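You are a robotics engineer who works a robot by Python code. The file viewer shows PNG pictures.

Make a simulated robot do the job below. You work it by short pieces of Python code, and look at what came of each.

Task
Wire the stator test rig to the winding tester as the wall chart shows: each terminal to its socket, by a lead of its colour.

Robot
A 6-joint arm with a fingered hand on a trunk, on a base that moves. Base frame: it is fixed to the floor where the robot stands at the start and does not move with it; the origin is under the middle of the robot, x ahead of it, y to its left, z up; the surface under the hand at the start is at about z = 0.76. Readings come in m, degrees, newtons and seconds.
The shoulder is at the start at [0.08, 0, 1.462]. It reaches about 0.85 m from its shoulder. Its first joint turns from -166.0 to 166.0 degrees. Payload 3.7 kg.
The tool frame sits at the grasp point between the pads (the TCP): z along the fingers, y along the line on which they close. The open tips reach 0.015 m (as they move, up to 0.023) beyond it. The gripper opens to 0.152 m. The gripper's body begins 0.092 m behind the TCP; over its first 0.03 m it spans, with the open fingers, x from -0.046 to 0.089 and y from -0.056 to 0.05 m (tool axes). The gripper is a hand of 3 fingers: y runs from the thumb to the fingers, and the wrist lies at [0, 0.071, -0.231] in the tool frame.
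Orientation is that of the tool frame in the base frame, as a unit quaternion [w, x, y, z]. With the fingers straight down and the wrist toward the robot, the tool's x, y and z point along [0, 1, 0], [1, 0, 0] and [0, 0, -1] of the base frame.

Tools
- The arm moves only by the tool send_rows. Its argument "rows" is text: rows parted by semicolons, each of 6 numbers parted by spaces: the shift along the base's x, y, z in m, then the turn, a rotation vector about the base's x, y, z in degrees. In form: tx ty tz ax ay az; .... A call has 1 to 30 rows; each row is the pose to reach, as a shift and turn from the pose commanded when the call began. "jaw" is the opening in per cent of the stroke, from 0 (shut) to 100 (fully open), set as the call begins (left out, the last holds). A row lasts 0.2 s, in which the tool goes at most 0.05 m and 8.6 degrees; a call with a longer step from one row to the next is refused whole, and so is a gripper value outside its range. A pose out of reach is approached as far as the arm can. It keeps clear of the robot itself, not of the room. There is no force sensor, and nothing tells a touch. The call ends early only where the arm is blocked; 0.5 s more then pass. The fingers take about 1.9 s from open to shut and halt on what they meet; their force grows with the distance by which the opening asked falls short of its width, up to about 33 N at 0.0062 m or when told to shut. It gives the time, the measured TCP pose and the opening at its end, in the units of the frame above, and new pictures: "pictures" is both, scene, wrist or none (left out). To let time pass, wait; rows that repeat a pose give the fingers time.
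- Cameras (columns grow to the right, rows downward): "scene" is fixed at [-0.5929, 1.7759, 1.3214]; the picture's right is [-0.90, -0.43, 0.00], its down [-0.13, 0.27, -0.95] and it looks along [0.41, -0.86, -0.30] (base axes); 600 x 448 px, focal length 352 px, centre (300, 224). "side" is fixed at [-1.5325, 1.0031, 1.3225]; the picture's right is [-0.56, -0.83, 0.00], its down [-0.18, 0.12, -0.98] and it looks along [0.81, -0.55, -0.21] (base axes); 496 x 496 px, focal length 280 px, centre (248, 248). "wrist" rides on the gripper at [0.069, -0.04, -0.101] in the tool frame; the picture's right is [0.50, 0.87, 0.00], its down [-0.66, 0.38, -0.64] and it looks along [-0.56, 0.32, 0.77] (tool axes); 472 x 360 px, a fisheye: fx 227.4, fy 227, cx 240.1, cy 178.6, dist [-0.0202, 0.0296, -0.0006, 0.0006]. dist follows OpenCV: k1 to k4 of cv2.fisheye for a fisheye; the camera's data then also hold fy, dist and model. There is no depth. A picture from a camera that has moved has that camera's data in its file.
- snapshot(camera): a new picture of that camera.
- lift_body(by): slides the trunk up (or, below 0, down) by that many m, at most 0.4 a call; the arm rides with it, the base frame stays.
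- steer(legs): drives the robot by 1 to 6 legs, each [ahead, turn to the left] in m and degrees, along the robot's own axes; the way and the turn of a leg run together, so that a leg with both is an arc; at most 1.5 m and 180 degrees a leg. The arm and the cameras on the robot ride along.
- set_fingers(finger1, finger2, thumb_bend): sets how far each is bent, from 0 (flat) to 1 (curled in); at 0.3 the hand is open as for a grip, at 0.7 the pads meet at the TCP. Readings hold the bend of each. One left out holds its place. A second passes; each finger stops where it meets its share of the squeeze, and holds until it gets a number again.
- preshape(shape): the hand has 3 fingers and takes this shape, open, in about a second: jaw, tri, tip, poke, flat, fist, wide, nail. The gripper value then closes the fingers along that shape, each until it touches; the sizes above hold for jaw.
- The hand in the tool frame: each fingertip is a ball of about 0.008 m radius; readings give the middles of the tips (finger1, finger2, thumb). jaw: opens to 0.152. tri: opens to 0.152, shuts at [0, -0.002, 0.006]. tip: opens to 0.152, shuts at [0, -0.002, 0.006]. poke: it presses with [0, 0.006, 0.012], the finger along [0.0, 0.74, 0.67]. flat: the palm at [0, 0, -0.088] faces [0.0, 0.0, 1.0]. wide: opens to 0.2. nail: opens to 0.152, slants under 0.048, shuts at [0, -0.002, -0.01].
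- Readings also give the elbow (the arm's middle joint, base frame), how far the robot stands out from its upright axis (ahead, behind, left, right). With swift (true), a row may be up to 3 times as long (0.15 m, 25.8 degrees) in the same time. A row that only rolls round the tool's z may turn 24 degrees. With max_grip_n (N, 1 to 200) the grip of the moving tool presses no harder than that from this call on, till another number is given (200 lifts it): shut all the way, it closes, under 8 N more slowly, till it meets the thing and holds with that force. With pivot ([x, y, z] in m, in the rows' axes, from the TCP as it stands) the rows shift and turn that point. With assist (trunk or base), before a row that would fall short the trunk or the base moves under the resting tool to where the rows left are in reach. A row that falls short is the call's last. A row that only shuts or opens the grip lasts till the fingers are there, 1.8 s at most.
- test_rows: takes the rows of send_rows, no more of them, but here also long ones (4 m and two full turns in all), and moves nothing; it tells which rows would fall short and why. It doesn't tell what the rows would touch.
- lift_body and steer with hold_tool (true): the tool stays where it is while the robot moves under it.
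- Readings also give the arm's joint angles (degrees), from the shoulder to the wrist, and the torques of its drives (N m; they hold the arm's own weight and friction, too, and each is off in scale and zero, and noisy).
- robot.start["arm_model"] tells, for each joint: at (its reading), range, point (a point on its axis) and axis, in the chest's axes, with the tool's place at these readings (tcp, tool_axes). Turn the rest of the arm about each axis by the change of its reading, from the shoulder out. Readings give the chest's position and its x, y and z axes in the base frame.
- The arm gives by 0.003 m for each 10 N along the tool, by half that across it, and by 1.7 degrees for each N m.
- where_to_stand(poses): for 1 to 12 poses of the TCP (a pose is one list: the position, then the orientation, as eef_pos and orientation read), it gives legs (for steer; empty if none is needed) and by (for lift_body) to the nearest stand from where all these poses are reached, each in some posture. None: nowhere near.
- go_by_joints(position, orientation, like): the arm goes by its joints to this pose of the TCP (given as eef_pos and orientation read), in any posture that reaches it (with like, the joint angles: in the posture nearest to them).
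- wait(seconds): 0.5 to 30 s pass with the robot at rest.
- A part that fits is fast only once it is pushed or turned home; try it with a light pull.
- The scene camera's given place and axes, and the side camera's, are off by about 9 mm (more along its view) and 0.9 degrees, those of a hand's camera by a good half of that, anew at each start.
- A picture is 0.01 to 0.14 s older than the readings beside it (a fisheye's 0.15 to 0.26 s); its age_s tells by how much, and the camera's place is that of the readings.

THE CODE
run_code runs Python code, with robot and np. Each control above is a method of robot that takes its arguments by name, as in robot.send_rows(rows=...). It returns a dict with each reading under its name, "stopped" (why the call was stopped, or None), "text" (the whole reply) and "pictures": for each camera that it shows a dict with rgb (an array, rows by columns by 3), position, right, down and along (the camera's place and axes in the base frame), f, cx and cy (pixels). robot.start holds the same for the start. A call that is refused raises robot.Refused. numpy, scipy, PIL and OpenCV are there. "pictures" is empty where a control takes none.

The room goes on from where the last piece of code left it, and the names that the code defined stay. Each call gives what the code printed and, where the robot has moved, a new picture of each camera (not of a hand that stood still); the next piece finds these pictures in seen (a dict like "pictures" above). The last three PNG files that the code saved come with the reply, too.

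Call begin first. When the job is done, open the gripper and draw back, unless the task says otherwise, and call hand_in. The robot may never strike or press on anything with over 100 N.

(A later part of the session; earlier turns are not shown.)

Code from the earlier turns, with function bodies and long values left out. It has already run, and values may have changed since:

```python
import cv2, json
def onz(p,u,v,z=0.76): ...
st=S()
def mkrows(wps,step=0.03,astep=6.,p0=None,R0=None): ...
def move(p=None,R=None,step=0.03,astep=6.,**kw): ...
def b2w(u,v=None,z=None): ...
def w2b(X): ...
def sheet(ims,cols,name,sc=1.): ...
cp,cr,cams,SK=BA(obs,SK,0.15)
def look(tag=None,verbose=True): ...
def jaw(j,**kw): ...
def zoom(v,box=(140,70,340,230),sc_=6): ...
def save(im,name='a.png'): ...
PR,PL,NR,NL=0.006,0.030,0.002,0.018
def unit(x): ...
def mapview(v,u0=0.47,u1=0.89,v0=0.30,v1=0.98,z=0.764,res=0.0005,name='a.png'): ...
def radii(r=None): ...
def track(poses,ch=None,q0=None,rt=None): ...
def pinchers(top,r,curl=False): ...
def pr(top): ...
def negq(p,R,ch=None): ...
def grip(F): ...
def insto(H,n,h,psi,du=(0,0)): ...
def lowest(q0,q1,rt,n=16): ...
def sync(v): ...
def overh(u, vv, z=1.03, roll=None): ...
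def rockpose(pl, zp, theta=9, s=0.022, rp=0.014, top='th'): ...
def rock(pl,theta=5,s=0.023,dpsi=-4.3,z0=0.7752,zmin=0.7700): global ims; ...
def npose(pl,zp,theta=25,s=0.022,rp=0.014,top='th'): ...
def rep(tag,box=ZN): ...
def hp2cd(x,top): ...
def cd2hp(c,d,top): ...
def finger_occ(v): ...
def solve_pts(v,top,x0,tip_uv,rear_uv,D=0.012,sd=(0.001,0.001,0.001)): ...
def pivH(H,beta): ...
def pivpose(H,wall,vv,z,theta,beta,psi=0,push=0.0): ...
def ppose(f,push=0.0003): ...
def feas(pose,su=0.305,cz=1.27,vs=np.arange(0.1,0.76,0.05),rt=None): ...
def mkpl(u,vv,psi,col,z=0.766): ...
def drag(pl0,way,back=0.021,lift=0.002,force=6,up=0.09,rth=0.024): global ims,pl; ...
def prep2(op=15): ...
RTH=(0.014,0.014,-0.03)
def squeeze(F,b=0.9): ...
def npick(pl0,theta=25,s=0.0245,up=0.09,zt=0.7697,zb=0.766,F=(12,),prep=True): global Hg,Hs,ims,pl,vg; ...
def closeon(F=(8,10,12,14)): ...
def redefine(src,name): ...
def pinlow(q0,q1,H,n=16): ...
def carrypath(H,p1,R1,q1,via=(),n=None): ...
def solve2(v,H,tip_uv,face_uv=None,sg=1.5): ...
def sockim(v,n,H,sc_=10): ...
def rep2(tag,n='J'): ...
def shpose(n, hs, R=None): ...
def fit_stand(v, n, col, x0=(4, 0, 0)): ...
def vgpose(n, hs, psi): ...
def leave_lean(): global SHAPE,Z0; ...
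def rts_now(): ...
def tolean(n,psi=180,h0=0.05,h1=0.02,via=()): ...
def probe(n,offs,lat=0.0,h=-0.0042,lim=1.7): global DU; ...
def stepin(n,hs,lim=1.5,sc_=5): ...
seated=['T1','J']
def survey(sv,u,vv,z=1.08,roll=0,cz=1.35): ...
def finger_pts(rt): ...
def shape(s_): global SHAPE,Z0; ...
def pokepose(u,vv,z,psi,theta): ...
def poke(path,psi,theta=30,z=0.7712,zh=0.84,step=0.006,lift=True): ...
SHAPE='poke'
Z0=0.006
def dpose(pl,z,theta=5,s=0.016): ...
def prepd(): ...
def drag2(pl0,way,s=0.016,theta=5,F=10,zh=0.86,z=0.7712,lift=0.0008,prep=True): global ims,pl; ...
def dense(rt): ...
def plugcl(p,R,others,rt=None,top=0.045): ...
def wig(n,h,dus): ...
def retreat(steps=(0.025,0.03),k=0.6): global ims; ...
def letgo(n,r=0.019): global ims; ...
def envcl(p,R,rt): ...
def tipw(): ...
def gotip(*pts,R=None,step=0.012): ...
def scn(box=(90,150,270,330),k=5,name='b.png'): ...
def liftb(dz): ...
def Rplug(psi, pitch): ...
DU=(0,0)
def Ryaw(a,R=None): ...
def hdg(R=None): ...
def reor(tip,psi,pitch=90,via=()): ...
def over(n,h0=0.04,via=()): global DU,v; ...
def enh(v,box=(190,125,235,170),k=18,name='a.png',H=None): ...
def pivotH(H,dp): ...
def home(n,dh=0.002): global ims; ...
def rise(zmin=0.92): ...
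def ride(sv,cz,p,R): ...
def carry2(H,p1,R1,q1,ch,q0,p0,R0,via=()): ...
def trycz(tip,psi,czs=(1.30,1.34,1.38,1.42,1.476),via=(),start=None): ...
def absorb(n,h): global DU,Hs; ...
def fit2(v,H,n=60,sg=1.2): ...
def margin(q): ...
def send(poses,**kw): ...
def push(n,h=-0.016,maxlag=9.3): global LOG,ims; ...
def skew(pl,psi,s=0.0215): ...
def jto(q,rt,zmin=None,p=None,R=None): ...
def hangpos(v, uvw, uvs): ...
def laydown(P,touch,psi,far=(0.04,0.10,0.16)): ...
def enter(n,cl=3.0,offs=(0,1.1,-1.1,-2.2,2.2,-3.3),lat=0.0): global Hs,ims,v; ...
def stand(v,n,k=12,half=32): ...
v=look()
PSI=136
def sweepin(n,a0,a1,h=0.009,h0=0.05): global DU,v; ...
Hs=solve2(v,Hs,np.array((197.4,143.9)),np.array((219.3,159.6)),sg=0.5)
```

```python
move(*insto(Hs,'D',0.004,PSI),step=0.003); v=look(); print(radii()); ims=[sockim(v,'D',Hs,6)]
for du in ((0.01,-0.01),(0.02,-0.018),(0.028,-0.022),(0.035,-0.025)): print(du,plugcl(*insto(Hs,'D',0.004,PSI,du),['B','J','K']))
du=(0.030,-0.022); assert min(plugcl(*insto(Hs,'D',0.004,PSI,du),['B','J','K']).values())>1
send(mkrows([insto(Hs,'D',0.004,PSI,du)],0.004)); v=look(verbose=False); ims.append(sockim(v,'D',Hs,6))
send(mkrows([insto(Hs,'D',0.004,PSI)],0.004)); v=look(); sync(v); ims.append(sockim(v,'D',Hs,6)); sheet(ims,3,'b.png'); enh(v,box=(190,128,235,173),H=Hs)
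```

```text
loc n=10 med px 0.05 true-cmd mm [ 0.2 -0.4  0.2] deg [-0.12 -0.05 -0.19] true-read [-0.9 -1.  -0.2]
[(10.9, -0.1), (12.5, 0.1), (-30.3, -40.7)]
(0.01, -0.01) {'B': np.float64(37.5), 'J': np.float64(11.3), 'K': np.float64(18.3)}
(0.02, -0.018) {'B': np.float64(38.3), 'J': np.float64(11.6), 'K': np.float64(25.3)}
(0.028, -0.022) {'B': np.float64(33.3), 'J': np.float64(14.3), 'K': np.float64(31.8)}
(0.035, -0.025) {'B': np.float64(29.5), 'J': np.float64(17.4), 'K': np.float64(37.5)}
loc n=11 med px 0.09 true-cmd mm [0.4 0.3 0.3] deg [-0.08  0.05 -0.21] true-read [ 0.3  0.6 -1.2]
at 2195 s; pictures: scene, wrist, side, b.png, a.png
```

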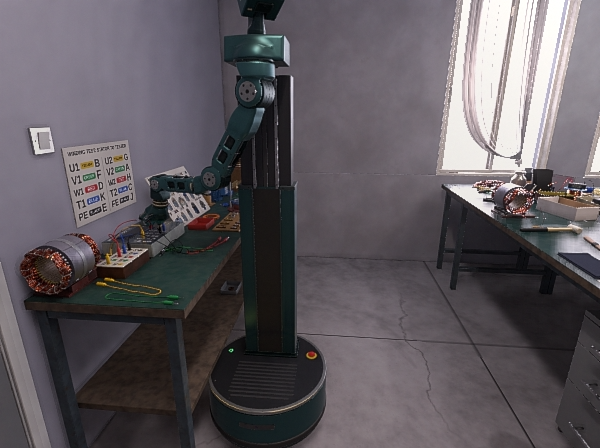

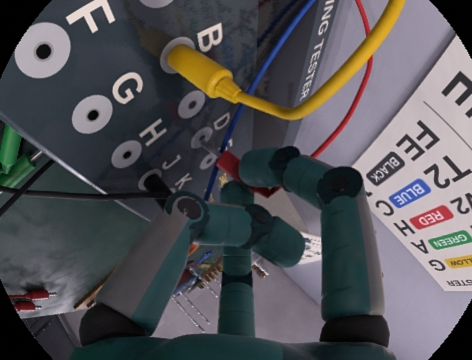

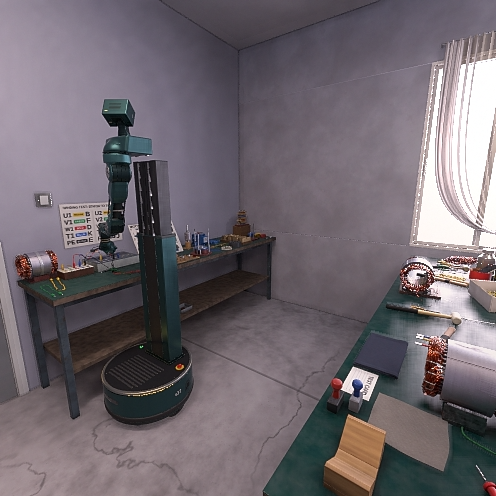

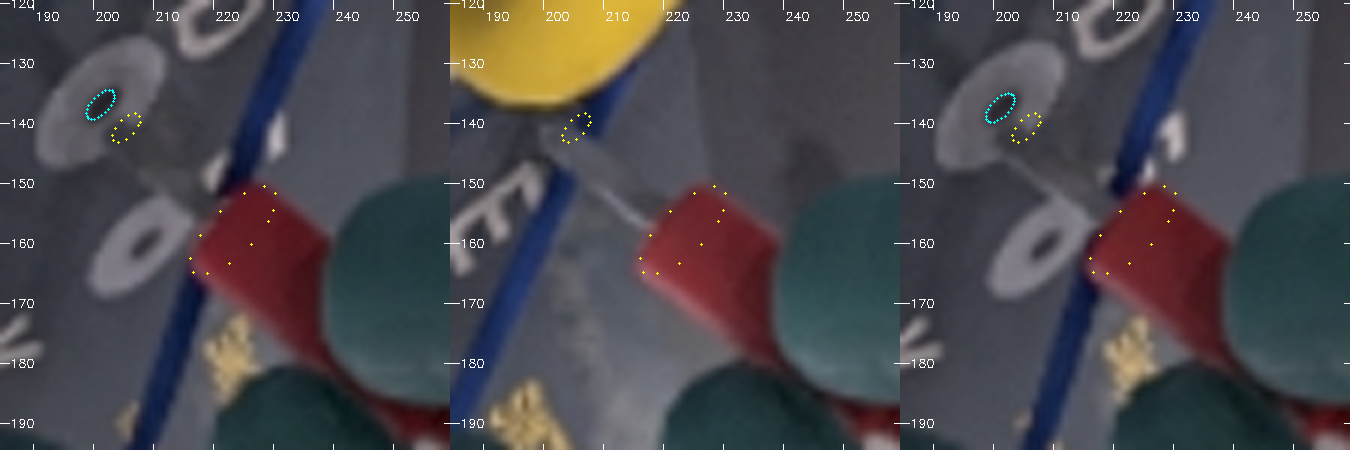

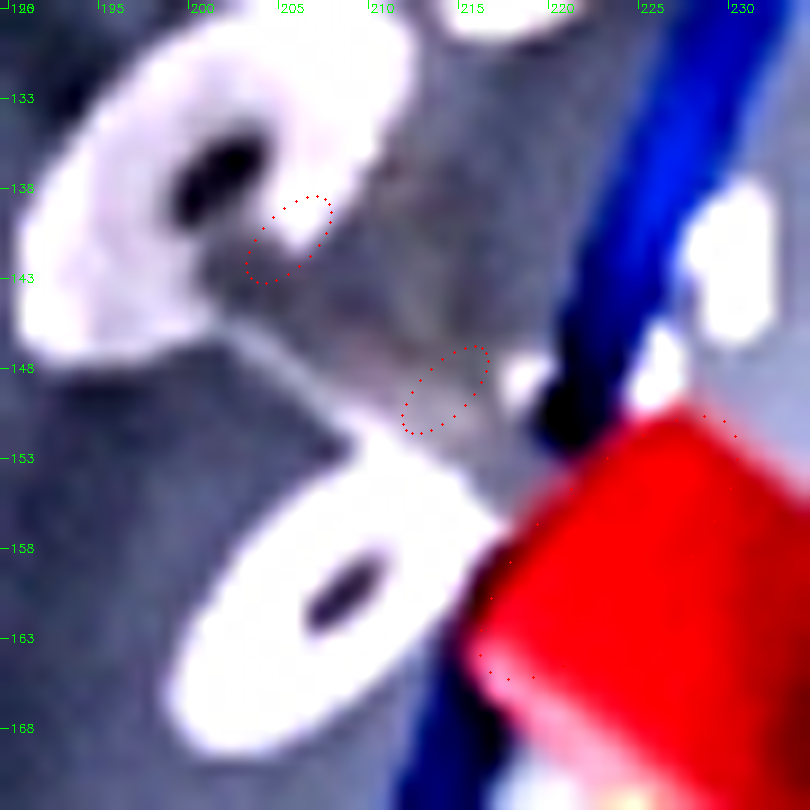

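```python
Hs=solve2(v,Hs,np.array((201.8,142.3)),np.array((221.6,157.7)),sg=0.6)
for a in (12,16): print(a,[plugcl(*insto(Hs,'D',h,PSI,np.array([-0.72,0.69])*a/1000),['J','K']) for h in (0.001,0.006)])
du=np.array([-0.72,0.69])*0.015; move(*insto(Hs,'D',0.006,PSI,du),step=0.004); va=look(); ia=sockim(va,'D',Hs,8)
move(*insto(Hs,'D',0.022,PSI,du),step=0.004); vb=look(); sheet([ia,sockim(vb,'D',Hs,8)],2,'a.png')
def bluepts(v,box):
    im=v['rgb'].astype(float); m=(im[...,2]-im[...,0]>30)&(im[...,2]>im[...,1]+20); o=[]
    for y in range(box[1],box[3],2):
        xs=np.nonzero(m[y,box[0]:box[2]])[0]
        if 2<=len(xs)<=9 and xs.max()-xs.min()<10: o.append((box[0]+xs.mean(),y))
    return np.array(o)
for z in (0.835,0.840,0.845,0.850):
    o=[]
    for vv in (va,vb):
        Pp=np.array([w2b(onz(vv['cam'],x,y,z)) for x,y in bluepts(vv,(185,110,250,195))]); Pp=Pp[np.linalg.norm(Pp[:,:2]-[0.8482,0.4607],axis=1)<0.025]
        o.append((len(Pp),round(float(np.median((Pp[:,:2]-[0.8482,0.4607])@[0.72,-0.69]))*1000,1)) if len(Pp) else None)
    print(z,o)
```

```text
held [-11.2   0.   28.3  53.3  -4.3]
12 [{'J': np.float64(2.1), 'K': np.float64(16.4)}, {'J': np.float64(5.4), 'K': np.float64(19.2)}]
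16 [{'J': np.float64(-0.3), 'K': np.float64(18.5)}, {'J': np.float64(3.5), 'K': np.float64(21.0)}]
loc n=12 med px 0.09 true-cmd mm [-0.2 -0.5  0.6] deg [-0.01  0.29  0.06] true-read [-0.2 -0.7 -0.2]
loc n=11 med px 0.03 true-cmd mm [-0.4  0.5 -0.1] deg [0.13 0.27 0.03] true-read [-1.1 -1.5 -1. ]
0.835 [(15, -0.6), (18, 4.8)]
0.84 [(12, -10.8), (22, -2.6)]
0.845 [(8, -6.7), (20, -8.8)]
0.85 [(7, -15.8), (17, -13.9)]
at 2199 s; pictures: scene, wrist, side, a.png
```

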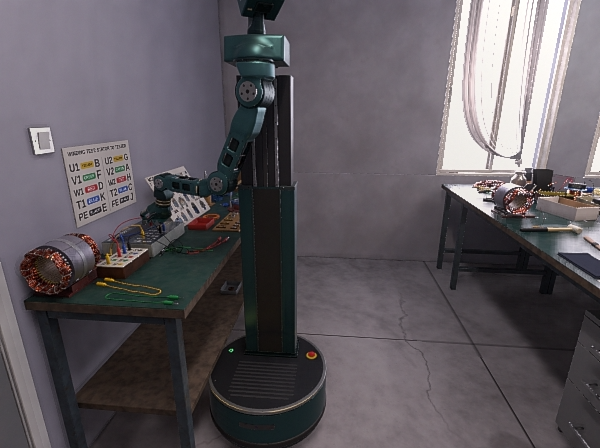

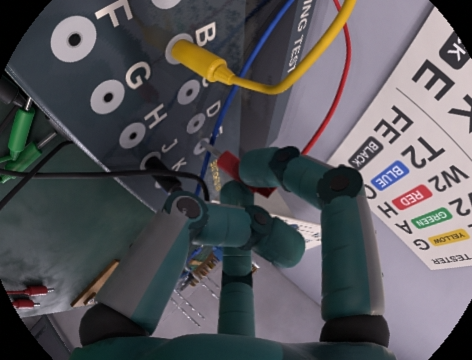

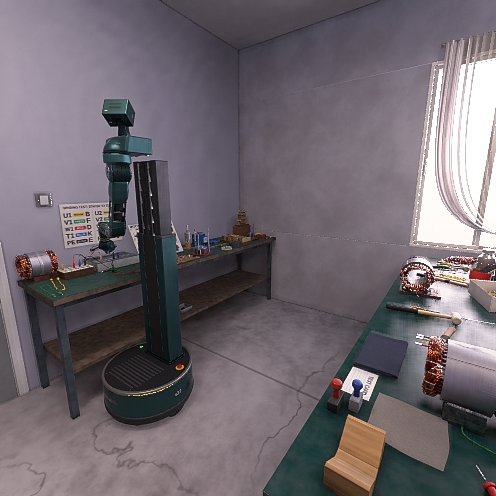

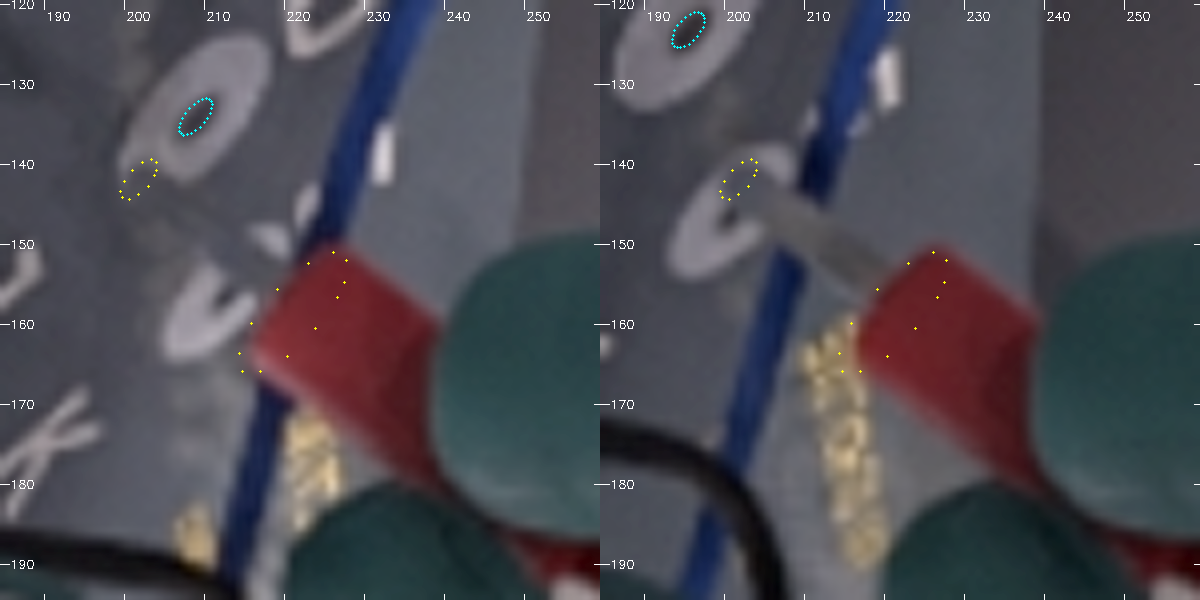

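```python
d1=np.array([0.72,-0.69])*0.008
send(mkrows([insto(Hs,'D',0.034,PSI,du),insto(Hs,'D',0.034,PSI,d1),insto(Hs,'D',0.003,PSI,d1)],0.004)); v=look(); sync(v); i1=sockim(v,'D',Hs,8)
move(*insto(Hs,'D',0.002,PSI),step=0.003); v=look(); sync(v); sheet([i1,sockim(v,'D',Hs,8)],2,'b.png'); enh(v,box=(190,128,235,173),H=Hs)
```

```text
loc n=10 med px 0.07 true-cmd mm [ 0.1 -0.2 -0.1] deg [0.03 0.24 0.03] true-read [-0.6 -0.7 -0.5]
loc n=10 med px 0.07 true-cmd mm [-0.1  0.1 -0. ] deg [ 0.14 -0.16 -0.01] true-read [ 0.4 -0.8  0.1]
at 2205 s; pictures: scene, wrist, side, b.png, a.png
```

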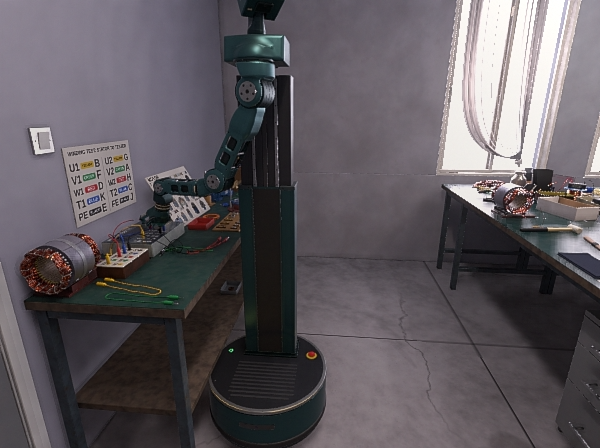

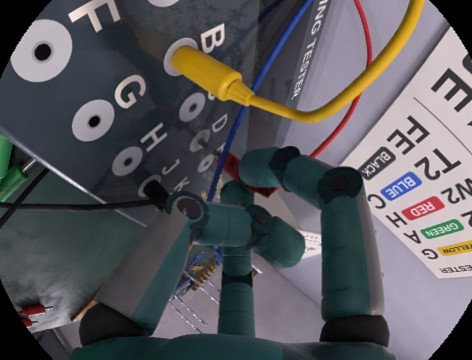

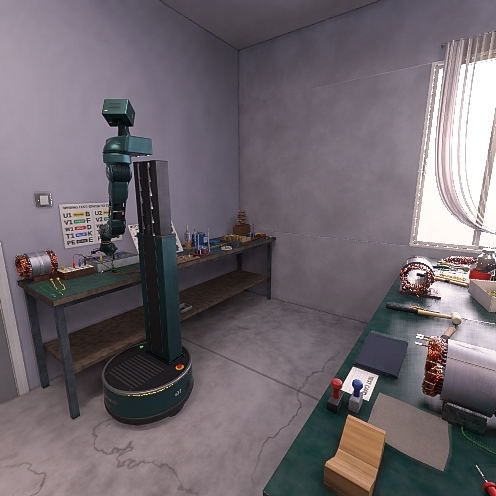

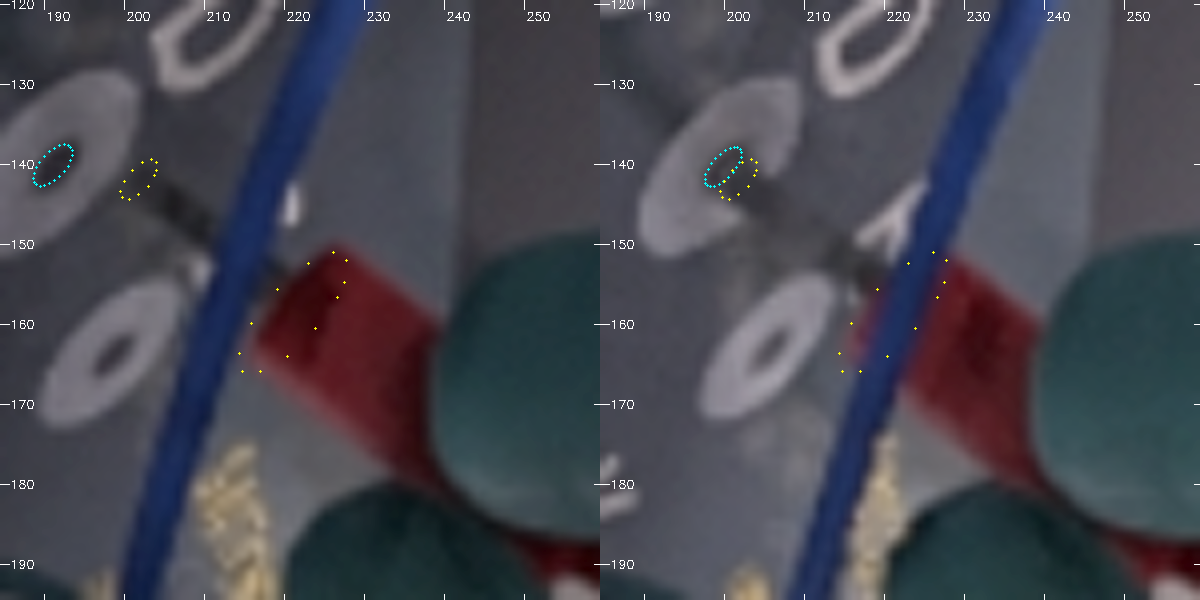

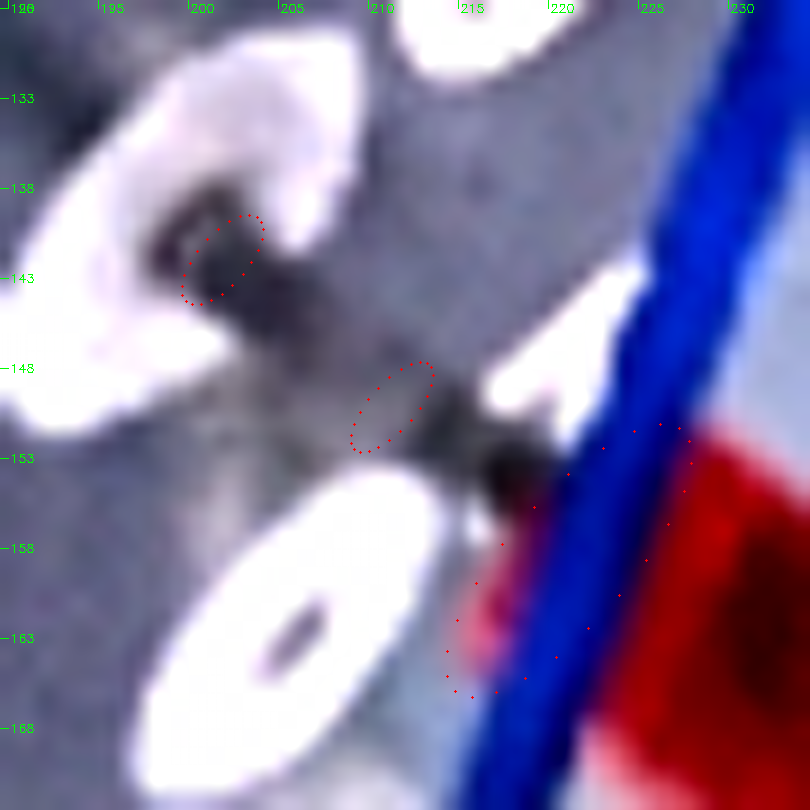

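```python
ok=enter('D',cl=3)
```

```text
off 0 [ 0.4 -0.6  0.5] 10 10.96
DU [0. 0.]
-0.008 [ 0.2 -0.3  2.3] 8 [8.96, -0.43, 3.11] [(10.9, 0.0), (10.8, -1.3), (-30.3, -40.7)]
-0.012 [ 0.1 -0.2  3.4] 9 [8.64, -0.93, 2.84] [(10.9, 0.0), (10.8, -1.3), (-30.3, -40.7)]
-0.012 [-0.4  0.1  2.1] 8 [9.69, -0.54, 3.12] [(10.9, 0.0), (10.8, -1.3), (-30.3, -40.7)]
[-10.9   0.1  28.9  50.3  -4.1] {'tester': 4}
at 2212 s; pictures: scene, wrist, side, a.png
```

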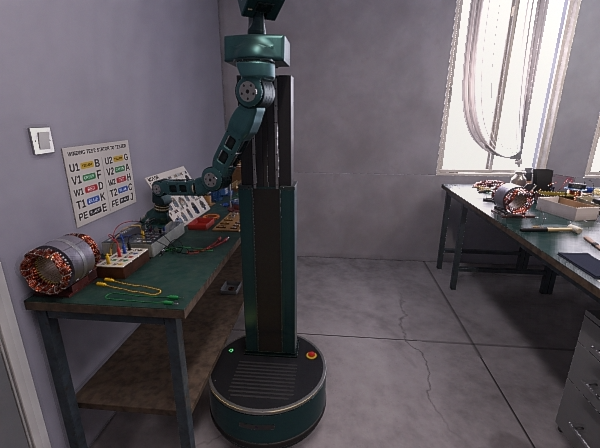

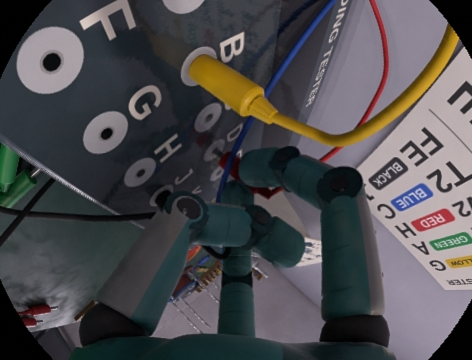

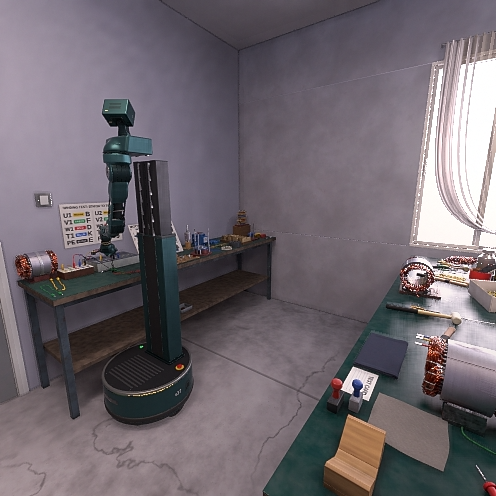

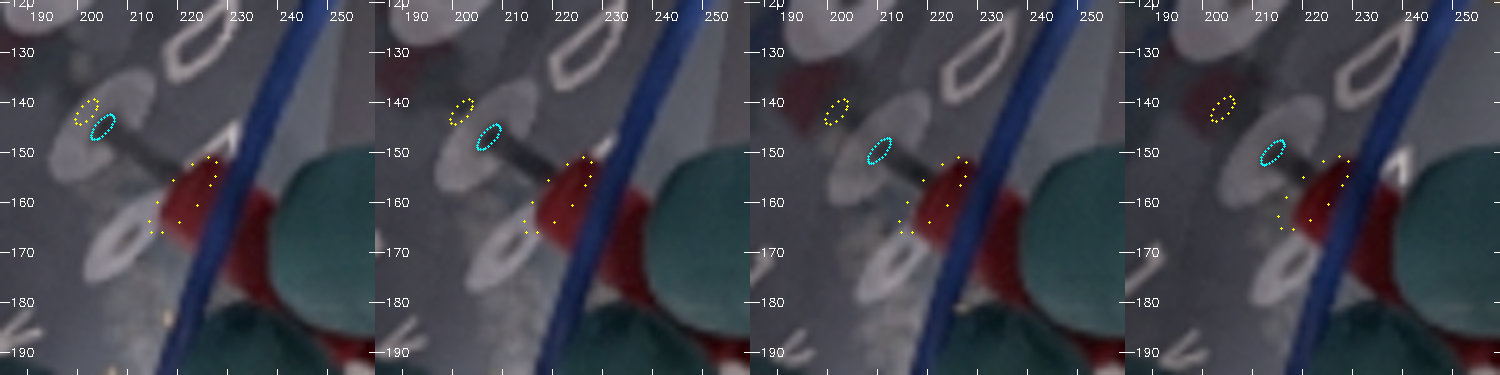

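```python
ck=push('D')
```

```text
-0.0160 lag [-0.1  0.1  5.5] depth -10.5 nf 8 tq 7.5 [(11.3, -0.2), (10.8, -1.3)]
-0.0180 lag [-0.3  0.2  5.6] depth -12.4 nf 8 tq 8.2 [(11.2, -0.7), (10.8, -1.3)]
-0.0200 lag [-0.8  0.5  5.8] depth -14.2 nf 8 tq 7.6 [(11.2, -0.7), (10.8, -1.3)]
-0.0220 lag [-0.9  0.7  5.9] depth -16.1 nf 8 tq 7.9 [(11.2, -0.7), (10.8, -1.3)]
-0.0240 lag [-0.7  0.5  6.8] depth -17.2 nf 8 tq 7.8 [(11.2, -0.7), (10.8, -1.3)]
-0.0260 lag [-0.6  0.5  6.9] depth -19.1 nf 7 tq 7.7 [(11.2, -0.7), (10.8, -1.3)]
-0.0280 lag [-0.7  0.4  7.4] depth -20.6 nf 8 tq 6.9 [(11.2, -0.7), (12.2, -2.0)]
-0.0300 lag [-0.7  0.4  6.7] depth -23.3 nf 8 tq 7.4 [(11.2, -0.7), (12.2, -2.0)]
-0.0315 lag [-0.6  0.4  6.6] depth -24.9 nf 7 tq 7.9 [(11.2, -0.7), (12.2, -2.0)]
-0.0330 lag [-0.4  0.3  7.5] depth -25.5 nf 7 tq 6.8 [(11.2, -0.7), (12.2, -2.0)]
click, bottomed
at 2223 s; pictures: scene, wrist, side, a.png
```

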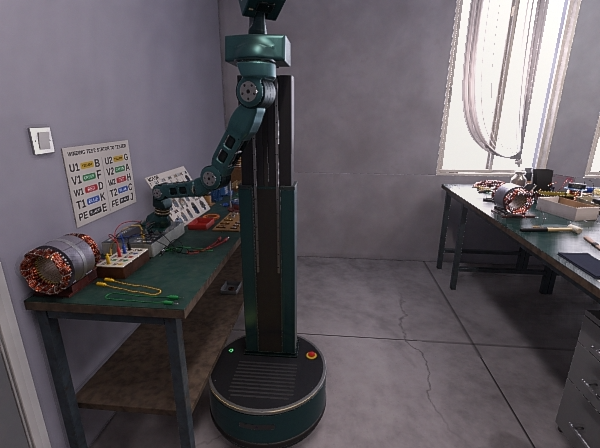

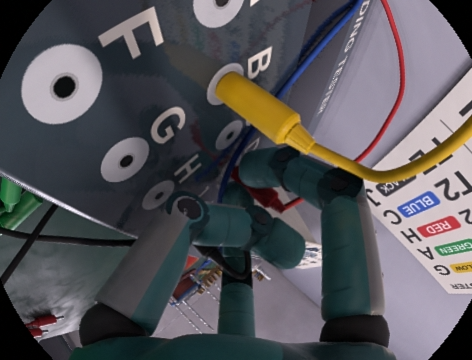

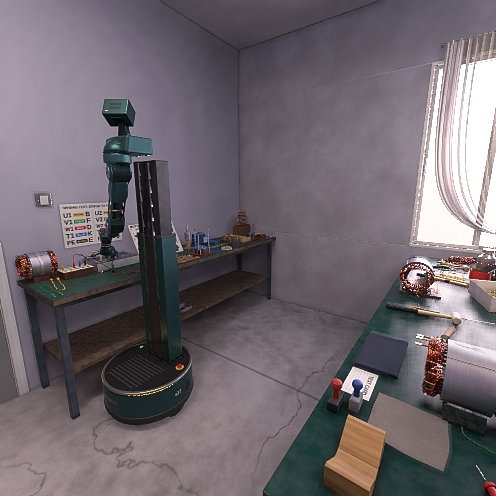

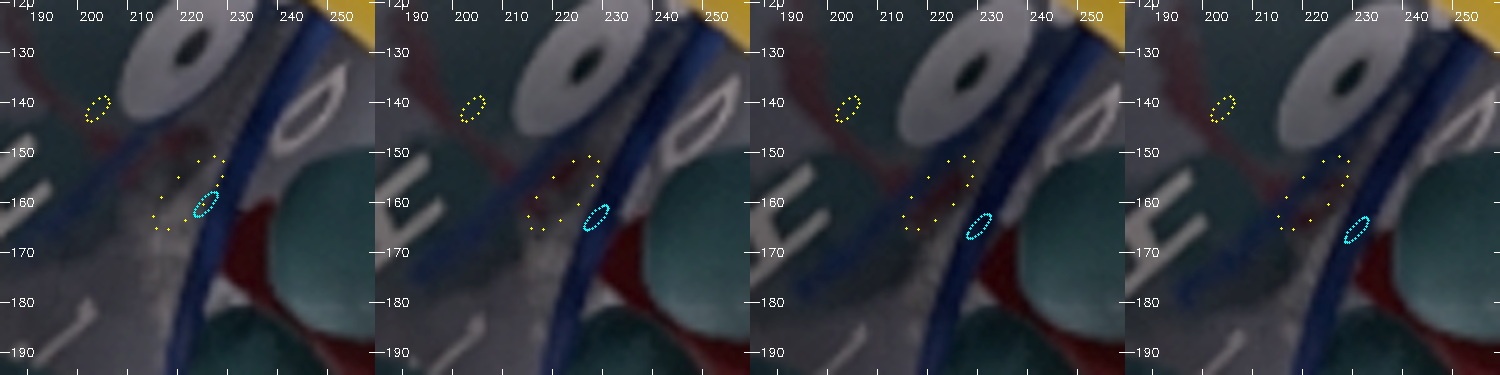

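```python
move(*insto(Hs,'D',-0.024,PSI,DU),step=0.002); grip(200); pinchers('th',0.018); move(*insto(Hs,'D',-0.018,PSI,np.array([-0.72,0.69])*0.008),step=0.003); v=look(); sheet([stand(v,'D',11,33)],1,'a.png')
```

```text
loc n=10 med px 0.06 true-cmd mm [-0.5 -0.4  0.1] deg [-0.28  0.27  0.08] true-read [ 0.2 -0.5 -0.2]
at 2227 s; pictures: scene, wrist, side, a.png
```

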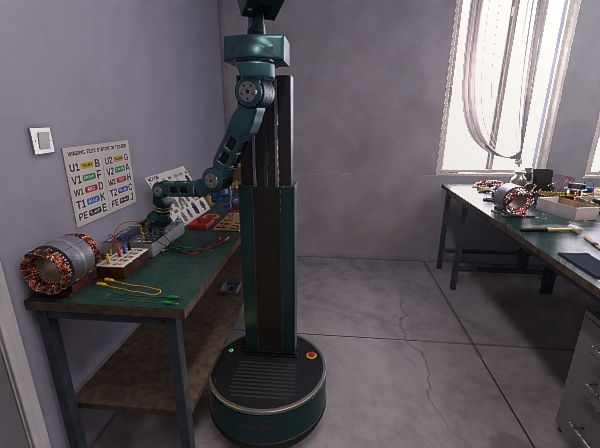

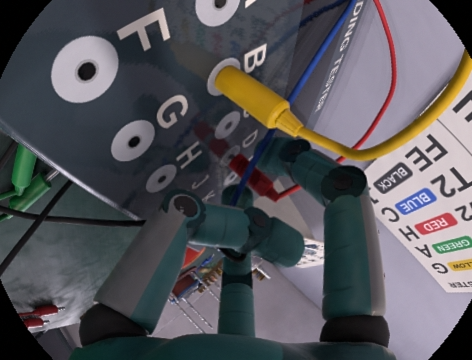

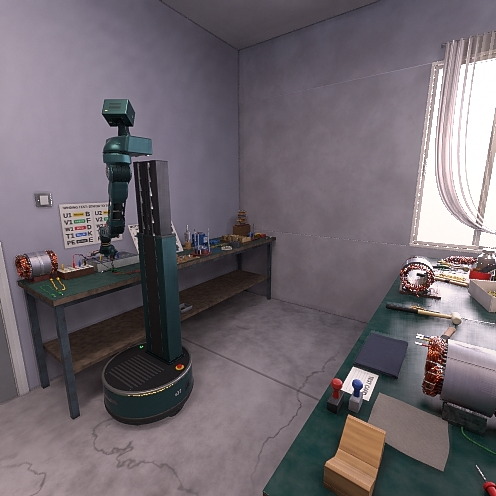

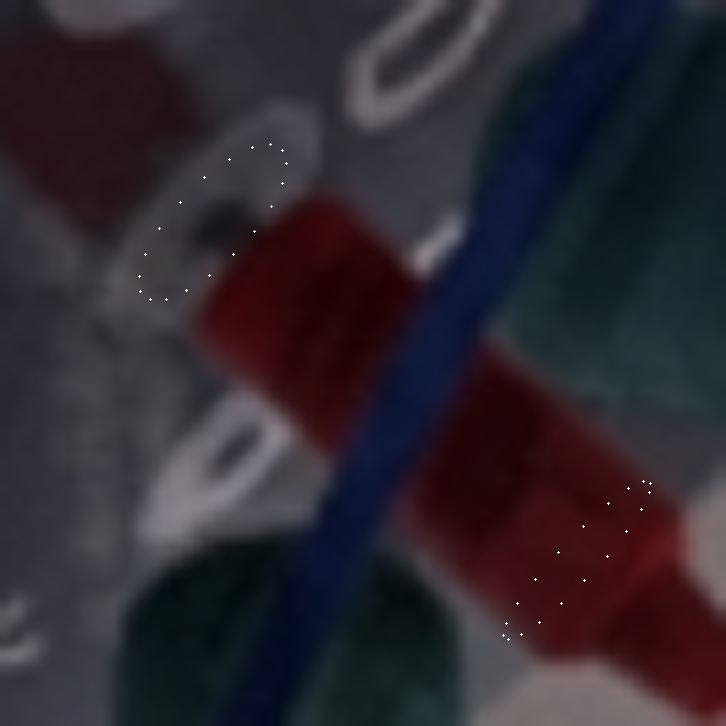

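```python
print(radii(),SHAPE,Z0)
```

```text
[(20.7, 5.6), (21.2, 5.8), (-31.0, -39.3)] nail -0.01
at 2227 s; pictures: none, as the robot has not moved
```

```python
def padH(col,pitch=55,s=0.021,zq=0.0062):
    b=np.radians(pitch); d=np.array([0,-np.sin(b),np.cos(b)]); c=np.array([0,0.0062,zq])+d*s
    return dict(c=c,d=d,tip=c+d*NL,top='th',col=col,x=cd2hp(c,d,'th'))
def repad(n,gap,col,pitch=55,F=(6,12,22,33)):
    global Hs,DU,ims,v
    Hs=padH(col,pitch); DU=np.zeros(2); h=gap-NL; print(envcl(*insto(Hs,n,-0.021,PSI),RTH),plugcl(*insto(Hs,n,-0.021,PSI),[k for k in seated if k!=n and np.linalg.norm(SK[k]-SK[n])<0.09]))
    move(*insto(Hs,n,h,PSI),step=0.003,astep=2); v=look(verbose=False)
    if v['nf']>=5: sync(v); move(*insto(Hs,n,h,PSI),step=0.003)
    ims=[sockim(v,n,Hs,5)]
    for f in F:
        squeeze(f,0.95); v=look(verbose=False); print(f,radii()[:2],(w2b(v['p']-v['cp'])*1000).round(1))
        if f in(F[0],F[-1]): ims.append(sockim(v,n,Hs,5))
    sheet(ims,3,'b.png')
repad('D',0.0045,'red')
```

```text
{'tester': 2} {'J': np.float64(1.3), 'B': np.float64(10.8), 'K': np.float64(7.6)}
6 [(13.8, 4.1), (15.4, 4.1)] [-0.1 -0.4  0.4]
12 [(13.8, 4.1), (13.1, 4.0)] [-0.1 -0.3  0.4]
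22 [(13.5, 4.6), (13.1, 4.0)] [-0.  -0.5  0.3]
33 [(13.5, 4.6), (13.6, 3.1)] [ 0.1 -0.6  0.3]
at 2239 s; pictures: scene, wrist, side, b.png
```

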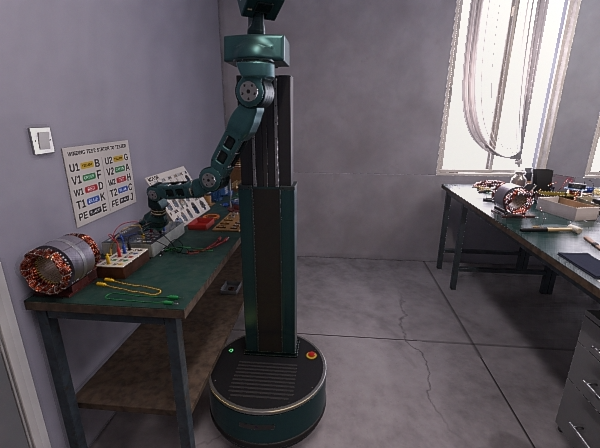

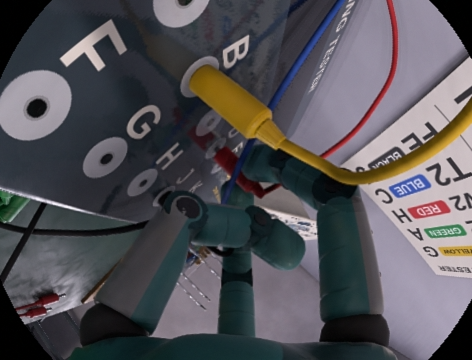

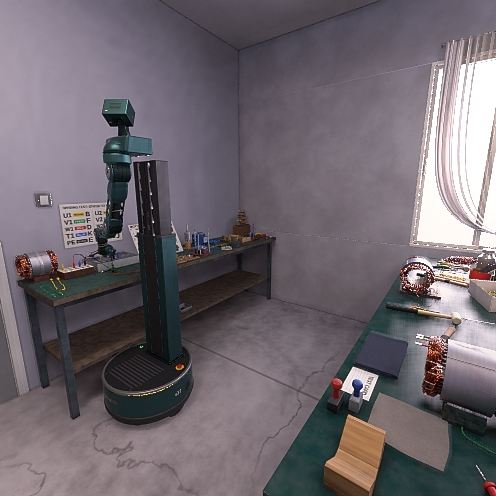

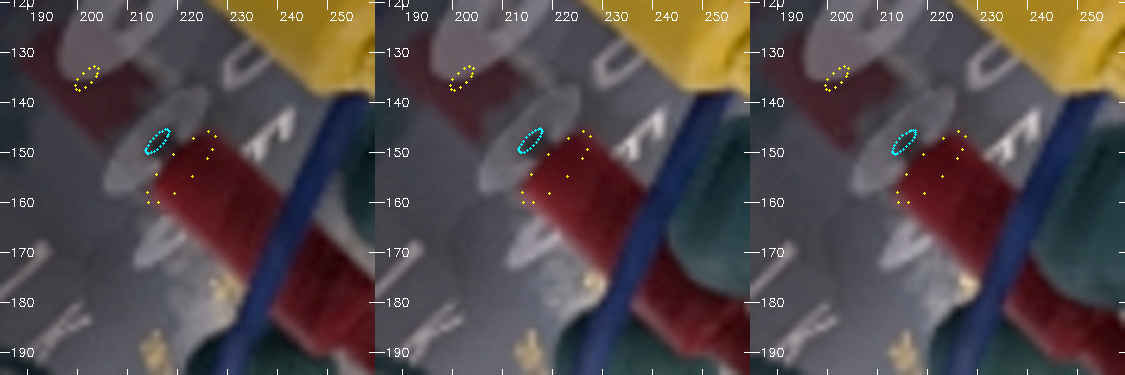

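```python
ck=push('D',h=-0.0165)
```

```text
-0.0165 lag [ 0.6 -0.4  2.8] depth -13.7 nf 8 tq 7.4 [(12.6, 2.9), (13.5, 2.8)]
-0.0185 lag [ 0.9 -0.3  4.5] depth -14.0 nf 8 tq 7.1 [(12.6, 2.9), (13.5, 2.8)]
-0.0205 lag [ 1.6 -0.8  6.1] depth -14.4 nf 8 tq 5.9 [(12.6, 2.9), (13.5, 2.8)]
-0.0225 lag [ 1.5 -0.7  7.6] depth -14.9 nf 8 tq 5.0 [(11.7, 2.4), (13.5, 2.8)]
-0.0245 lag [ 1.5 -0.7  5.9] depth -18.6 nf 7 tq 5.6 [(11.7, 2.4), (13.5, 2.8)]
-0.0260 lag [ 1.8 -0.8  7. ] depth -19.0 nf 7 tq 4.5 [(11.7, 2.4), (13.5, 2.8)]
click, bottomed
at 2245 s; pictures: scene, wrist, side, a.png
```

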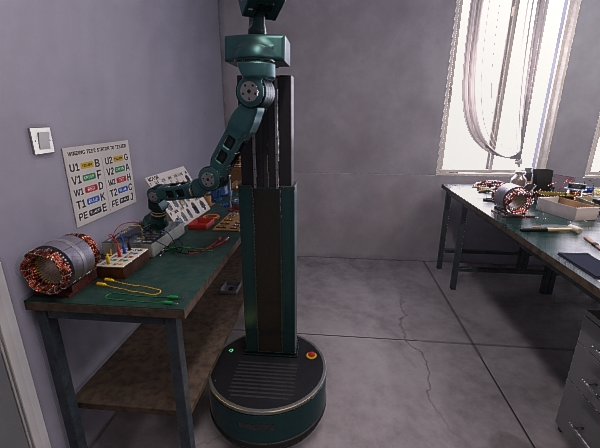

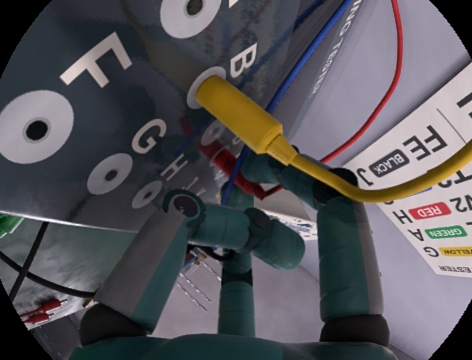

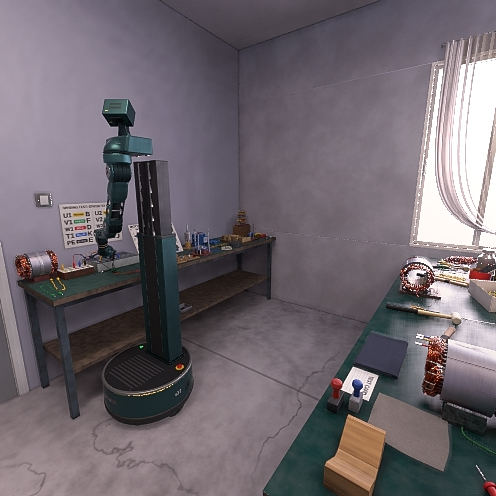

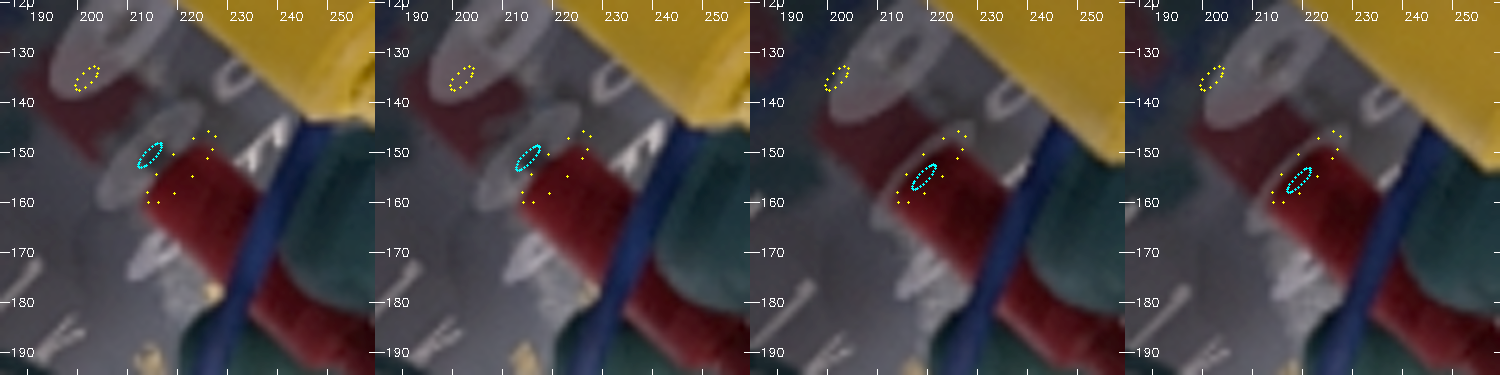

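```python
def letgo(n,r=0.018,k=0.6,steps=(0.025,0.03)):
    d=LOG[-1][2]/1000; move(*insto(Hs,n,d,PSI,DU),step=0.002); grip(200); pinchers('th',r); d=unit(-st.R[:,2]*[1,1,k]); move(st.p+d*0.010,step=0.004); v=look(verbose=False)
    if n not in seated: seated.append(n)
    o=[stand(v,n,7,32)]
    for s_ in steps:
        move(st.p+d*s_,step=0.006); v=look(verbose=False); o.append(cv2.resize(zoom(v,(80,60,380,360),1.5),(448,448)))
    sheet(o,3,'b.png')
letgo('D',k=2.0); scn((100,190,220,290),6,'a.png')
```

```text
at 2253 s; pictures: scene, wrist, side, b.png, a.png
```

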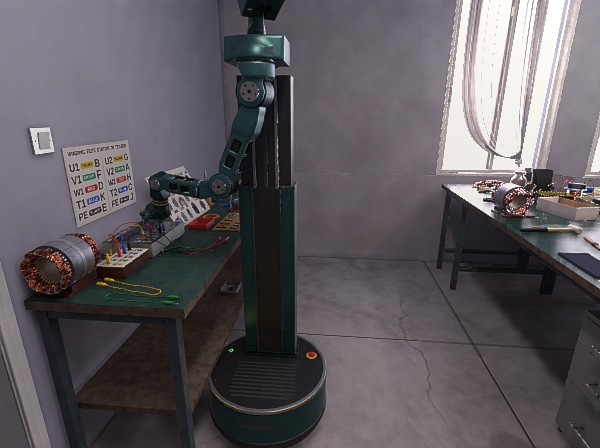

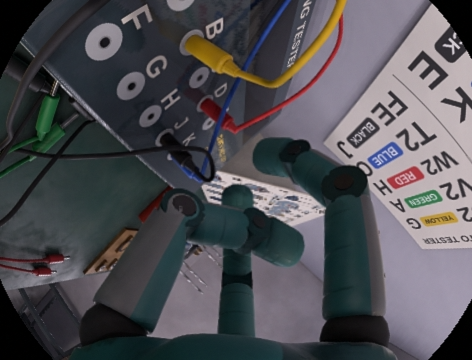

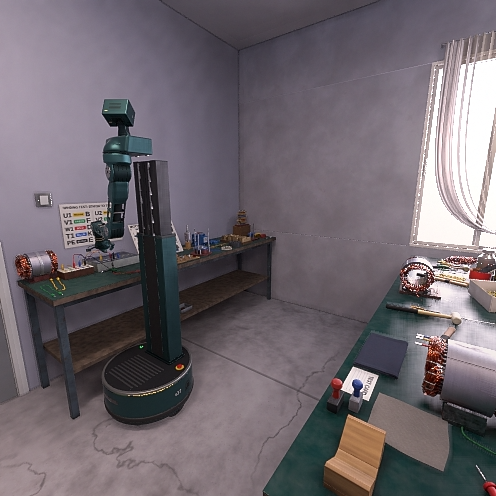

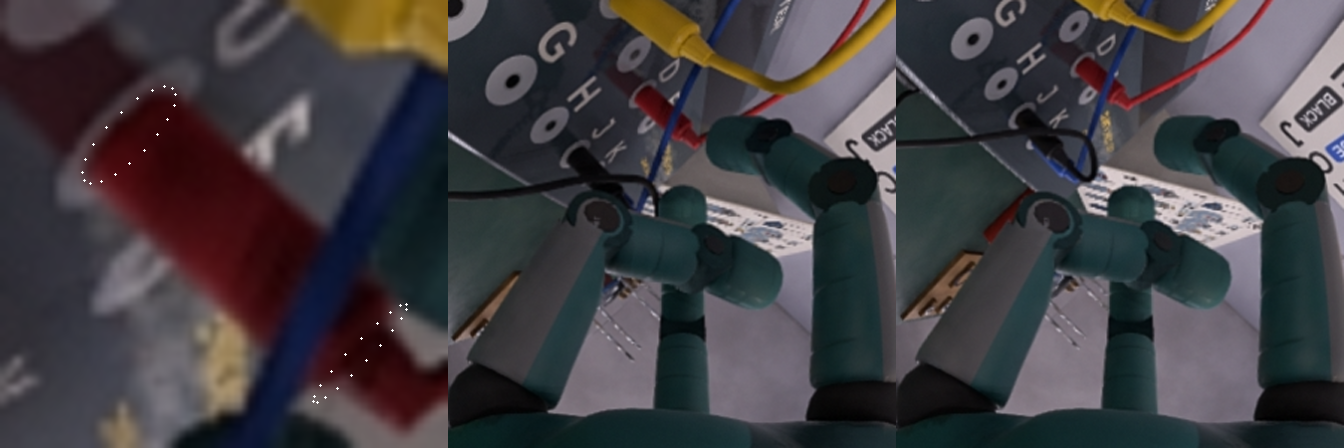

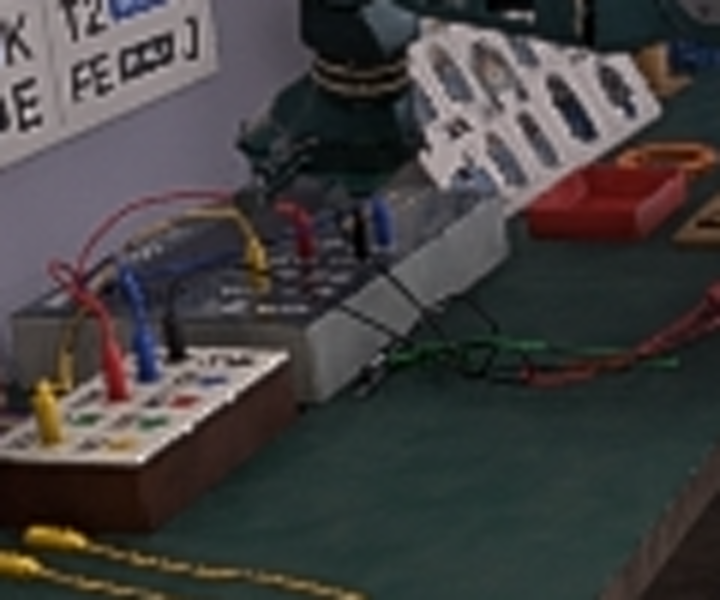

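```python
move(st.p+b2w(-0.01,0,0.04),step=0.01); rise(0.94); shape('jaw'); jaw(100); vo=survey(0.50,0.68,0.50,1.09,0,1.38); mapview(vo,u0=0.49,u1=0.90,v0=0.30,v1=0.70,res=0.0004)
```

```text
base {'u': 0.312, 'v': 0.421, 'hd': 90.4, 'su': 0.315, 'sv': 0.5, 'z': 1.381}
loc n=21 med px 0.03 true-cmd mm [ 0.4 -0.8  0.3] deg [0.36 0.2  0.05] true-read [-0.  -0.3 -1.2]
at 2270 s; pictures: scene, wrist, side, a.png
```

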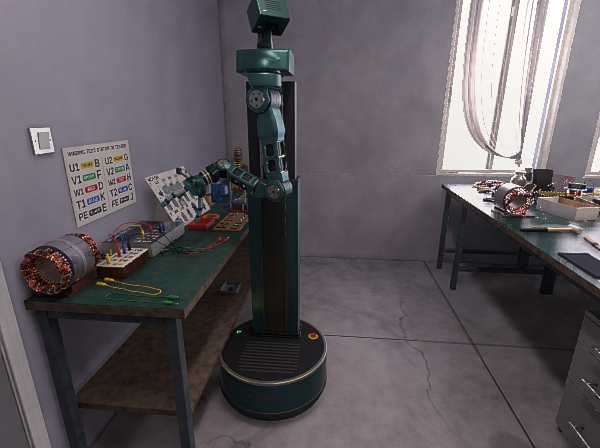

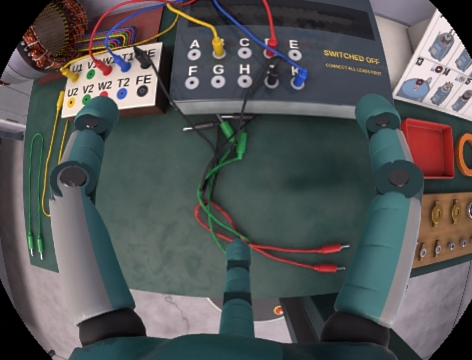

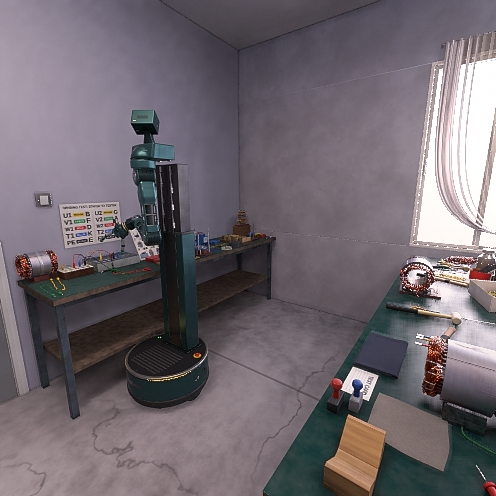

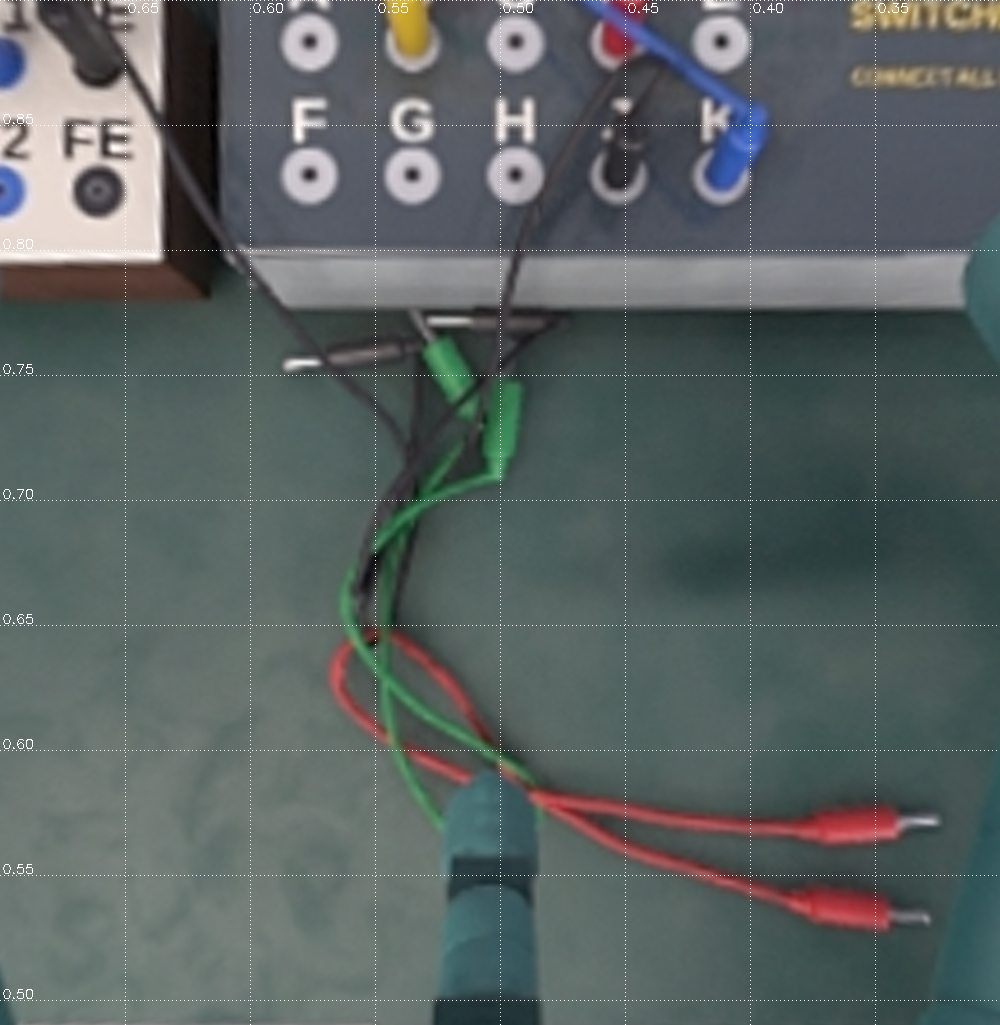

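```python
shape('poke'); print(' '*8+''.join('%4d'%(100*x) for x in np.arange(0.1,0.76,0.05)))
for psi in (45,60,75):
    for x in ((0.572,0.51),(0.61,0.76)): print('%4d    '%psi+feas(pokepose(*x,0.7712,psi,15),cz=1.36))
ride(0.50,1.36,*pokepose(0.572,0.510,0.90,70,15))
v=poke([(0.572,0.510),(0.570,0.56),(0.580,0.62),(0.59,0.66)],70,15,lift=False); mapview(v,u0=0.49,u1=0.80,v0=0.40,v1=0.75,res=0.0005); scn((130,210,240,290),6,'b.png')
```

```text
10  15  20  25  30  35  40  45  50  55  60  65  70  75
  45    -150-159   .   . 160 141 123 109 100   .   .   .   .   .
  45       .   .   .   .-146-158   .   .   . 153 137 123 112 103
  60       . 163 153 142 129 117 106  98  91   .   .   .   .   .
  60       .   .   .   .   . 162 154 146 136 126 116 107 100  93
  75     138 133 127 119 111 103  96  89  83   .   .   .   .   .
  75       .   .   .   . 130 130 127 122 116 109 103  96  90  84
{'arm': (0.168, 'table'), 'fing': (0.002, 'table'), 'body': (0.087, 'table')}
lag [0.7 1.3 0.4]
at 2284 s; pictures: scene, wrist, side, a.png, b.png
```

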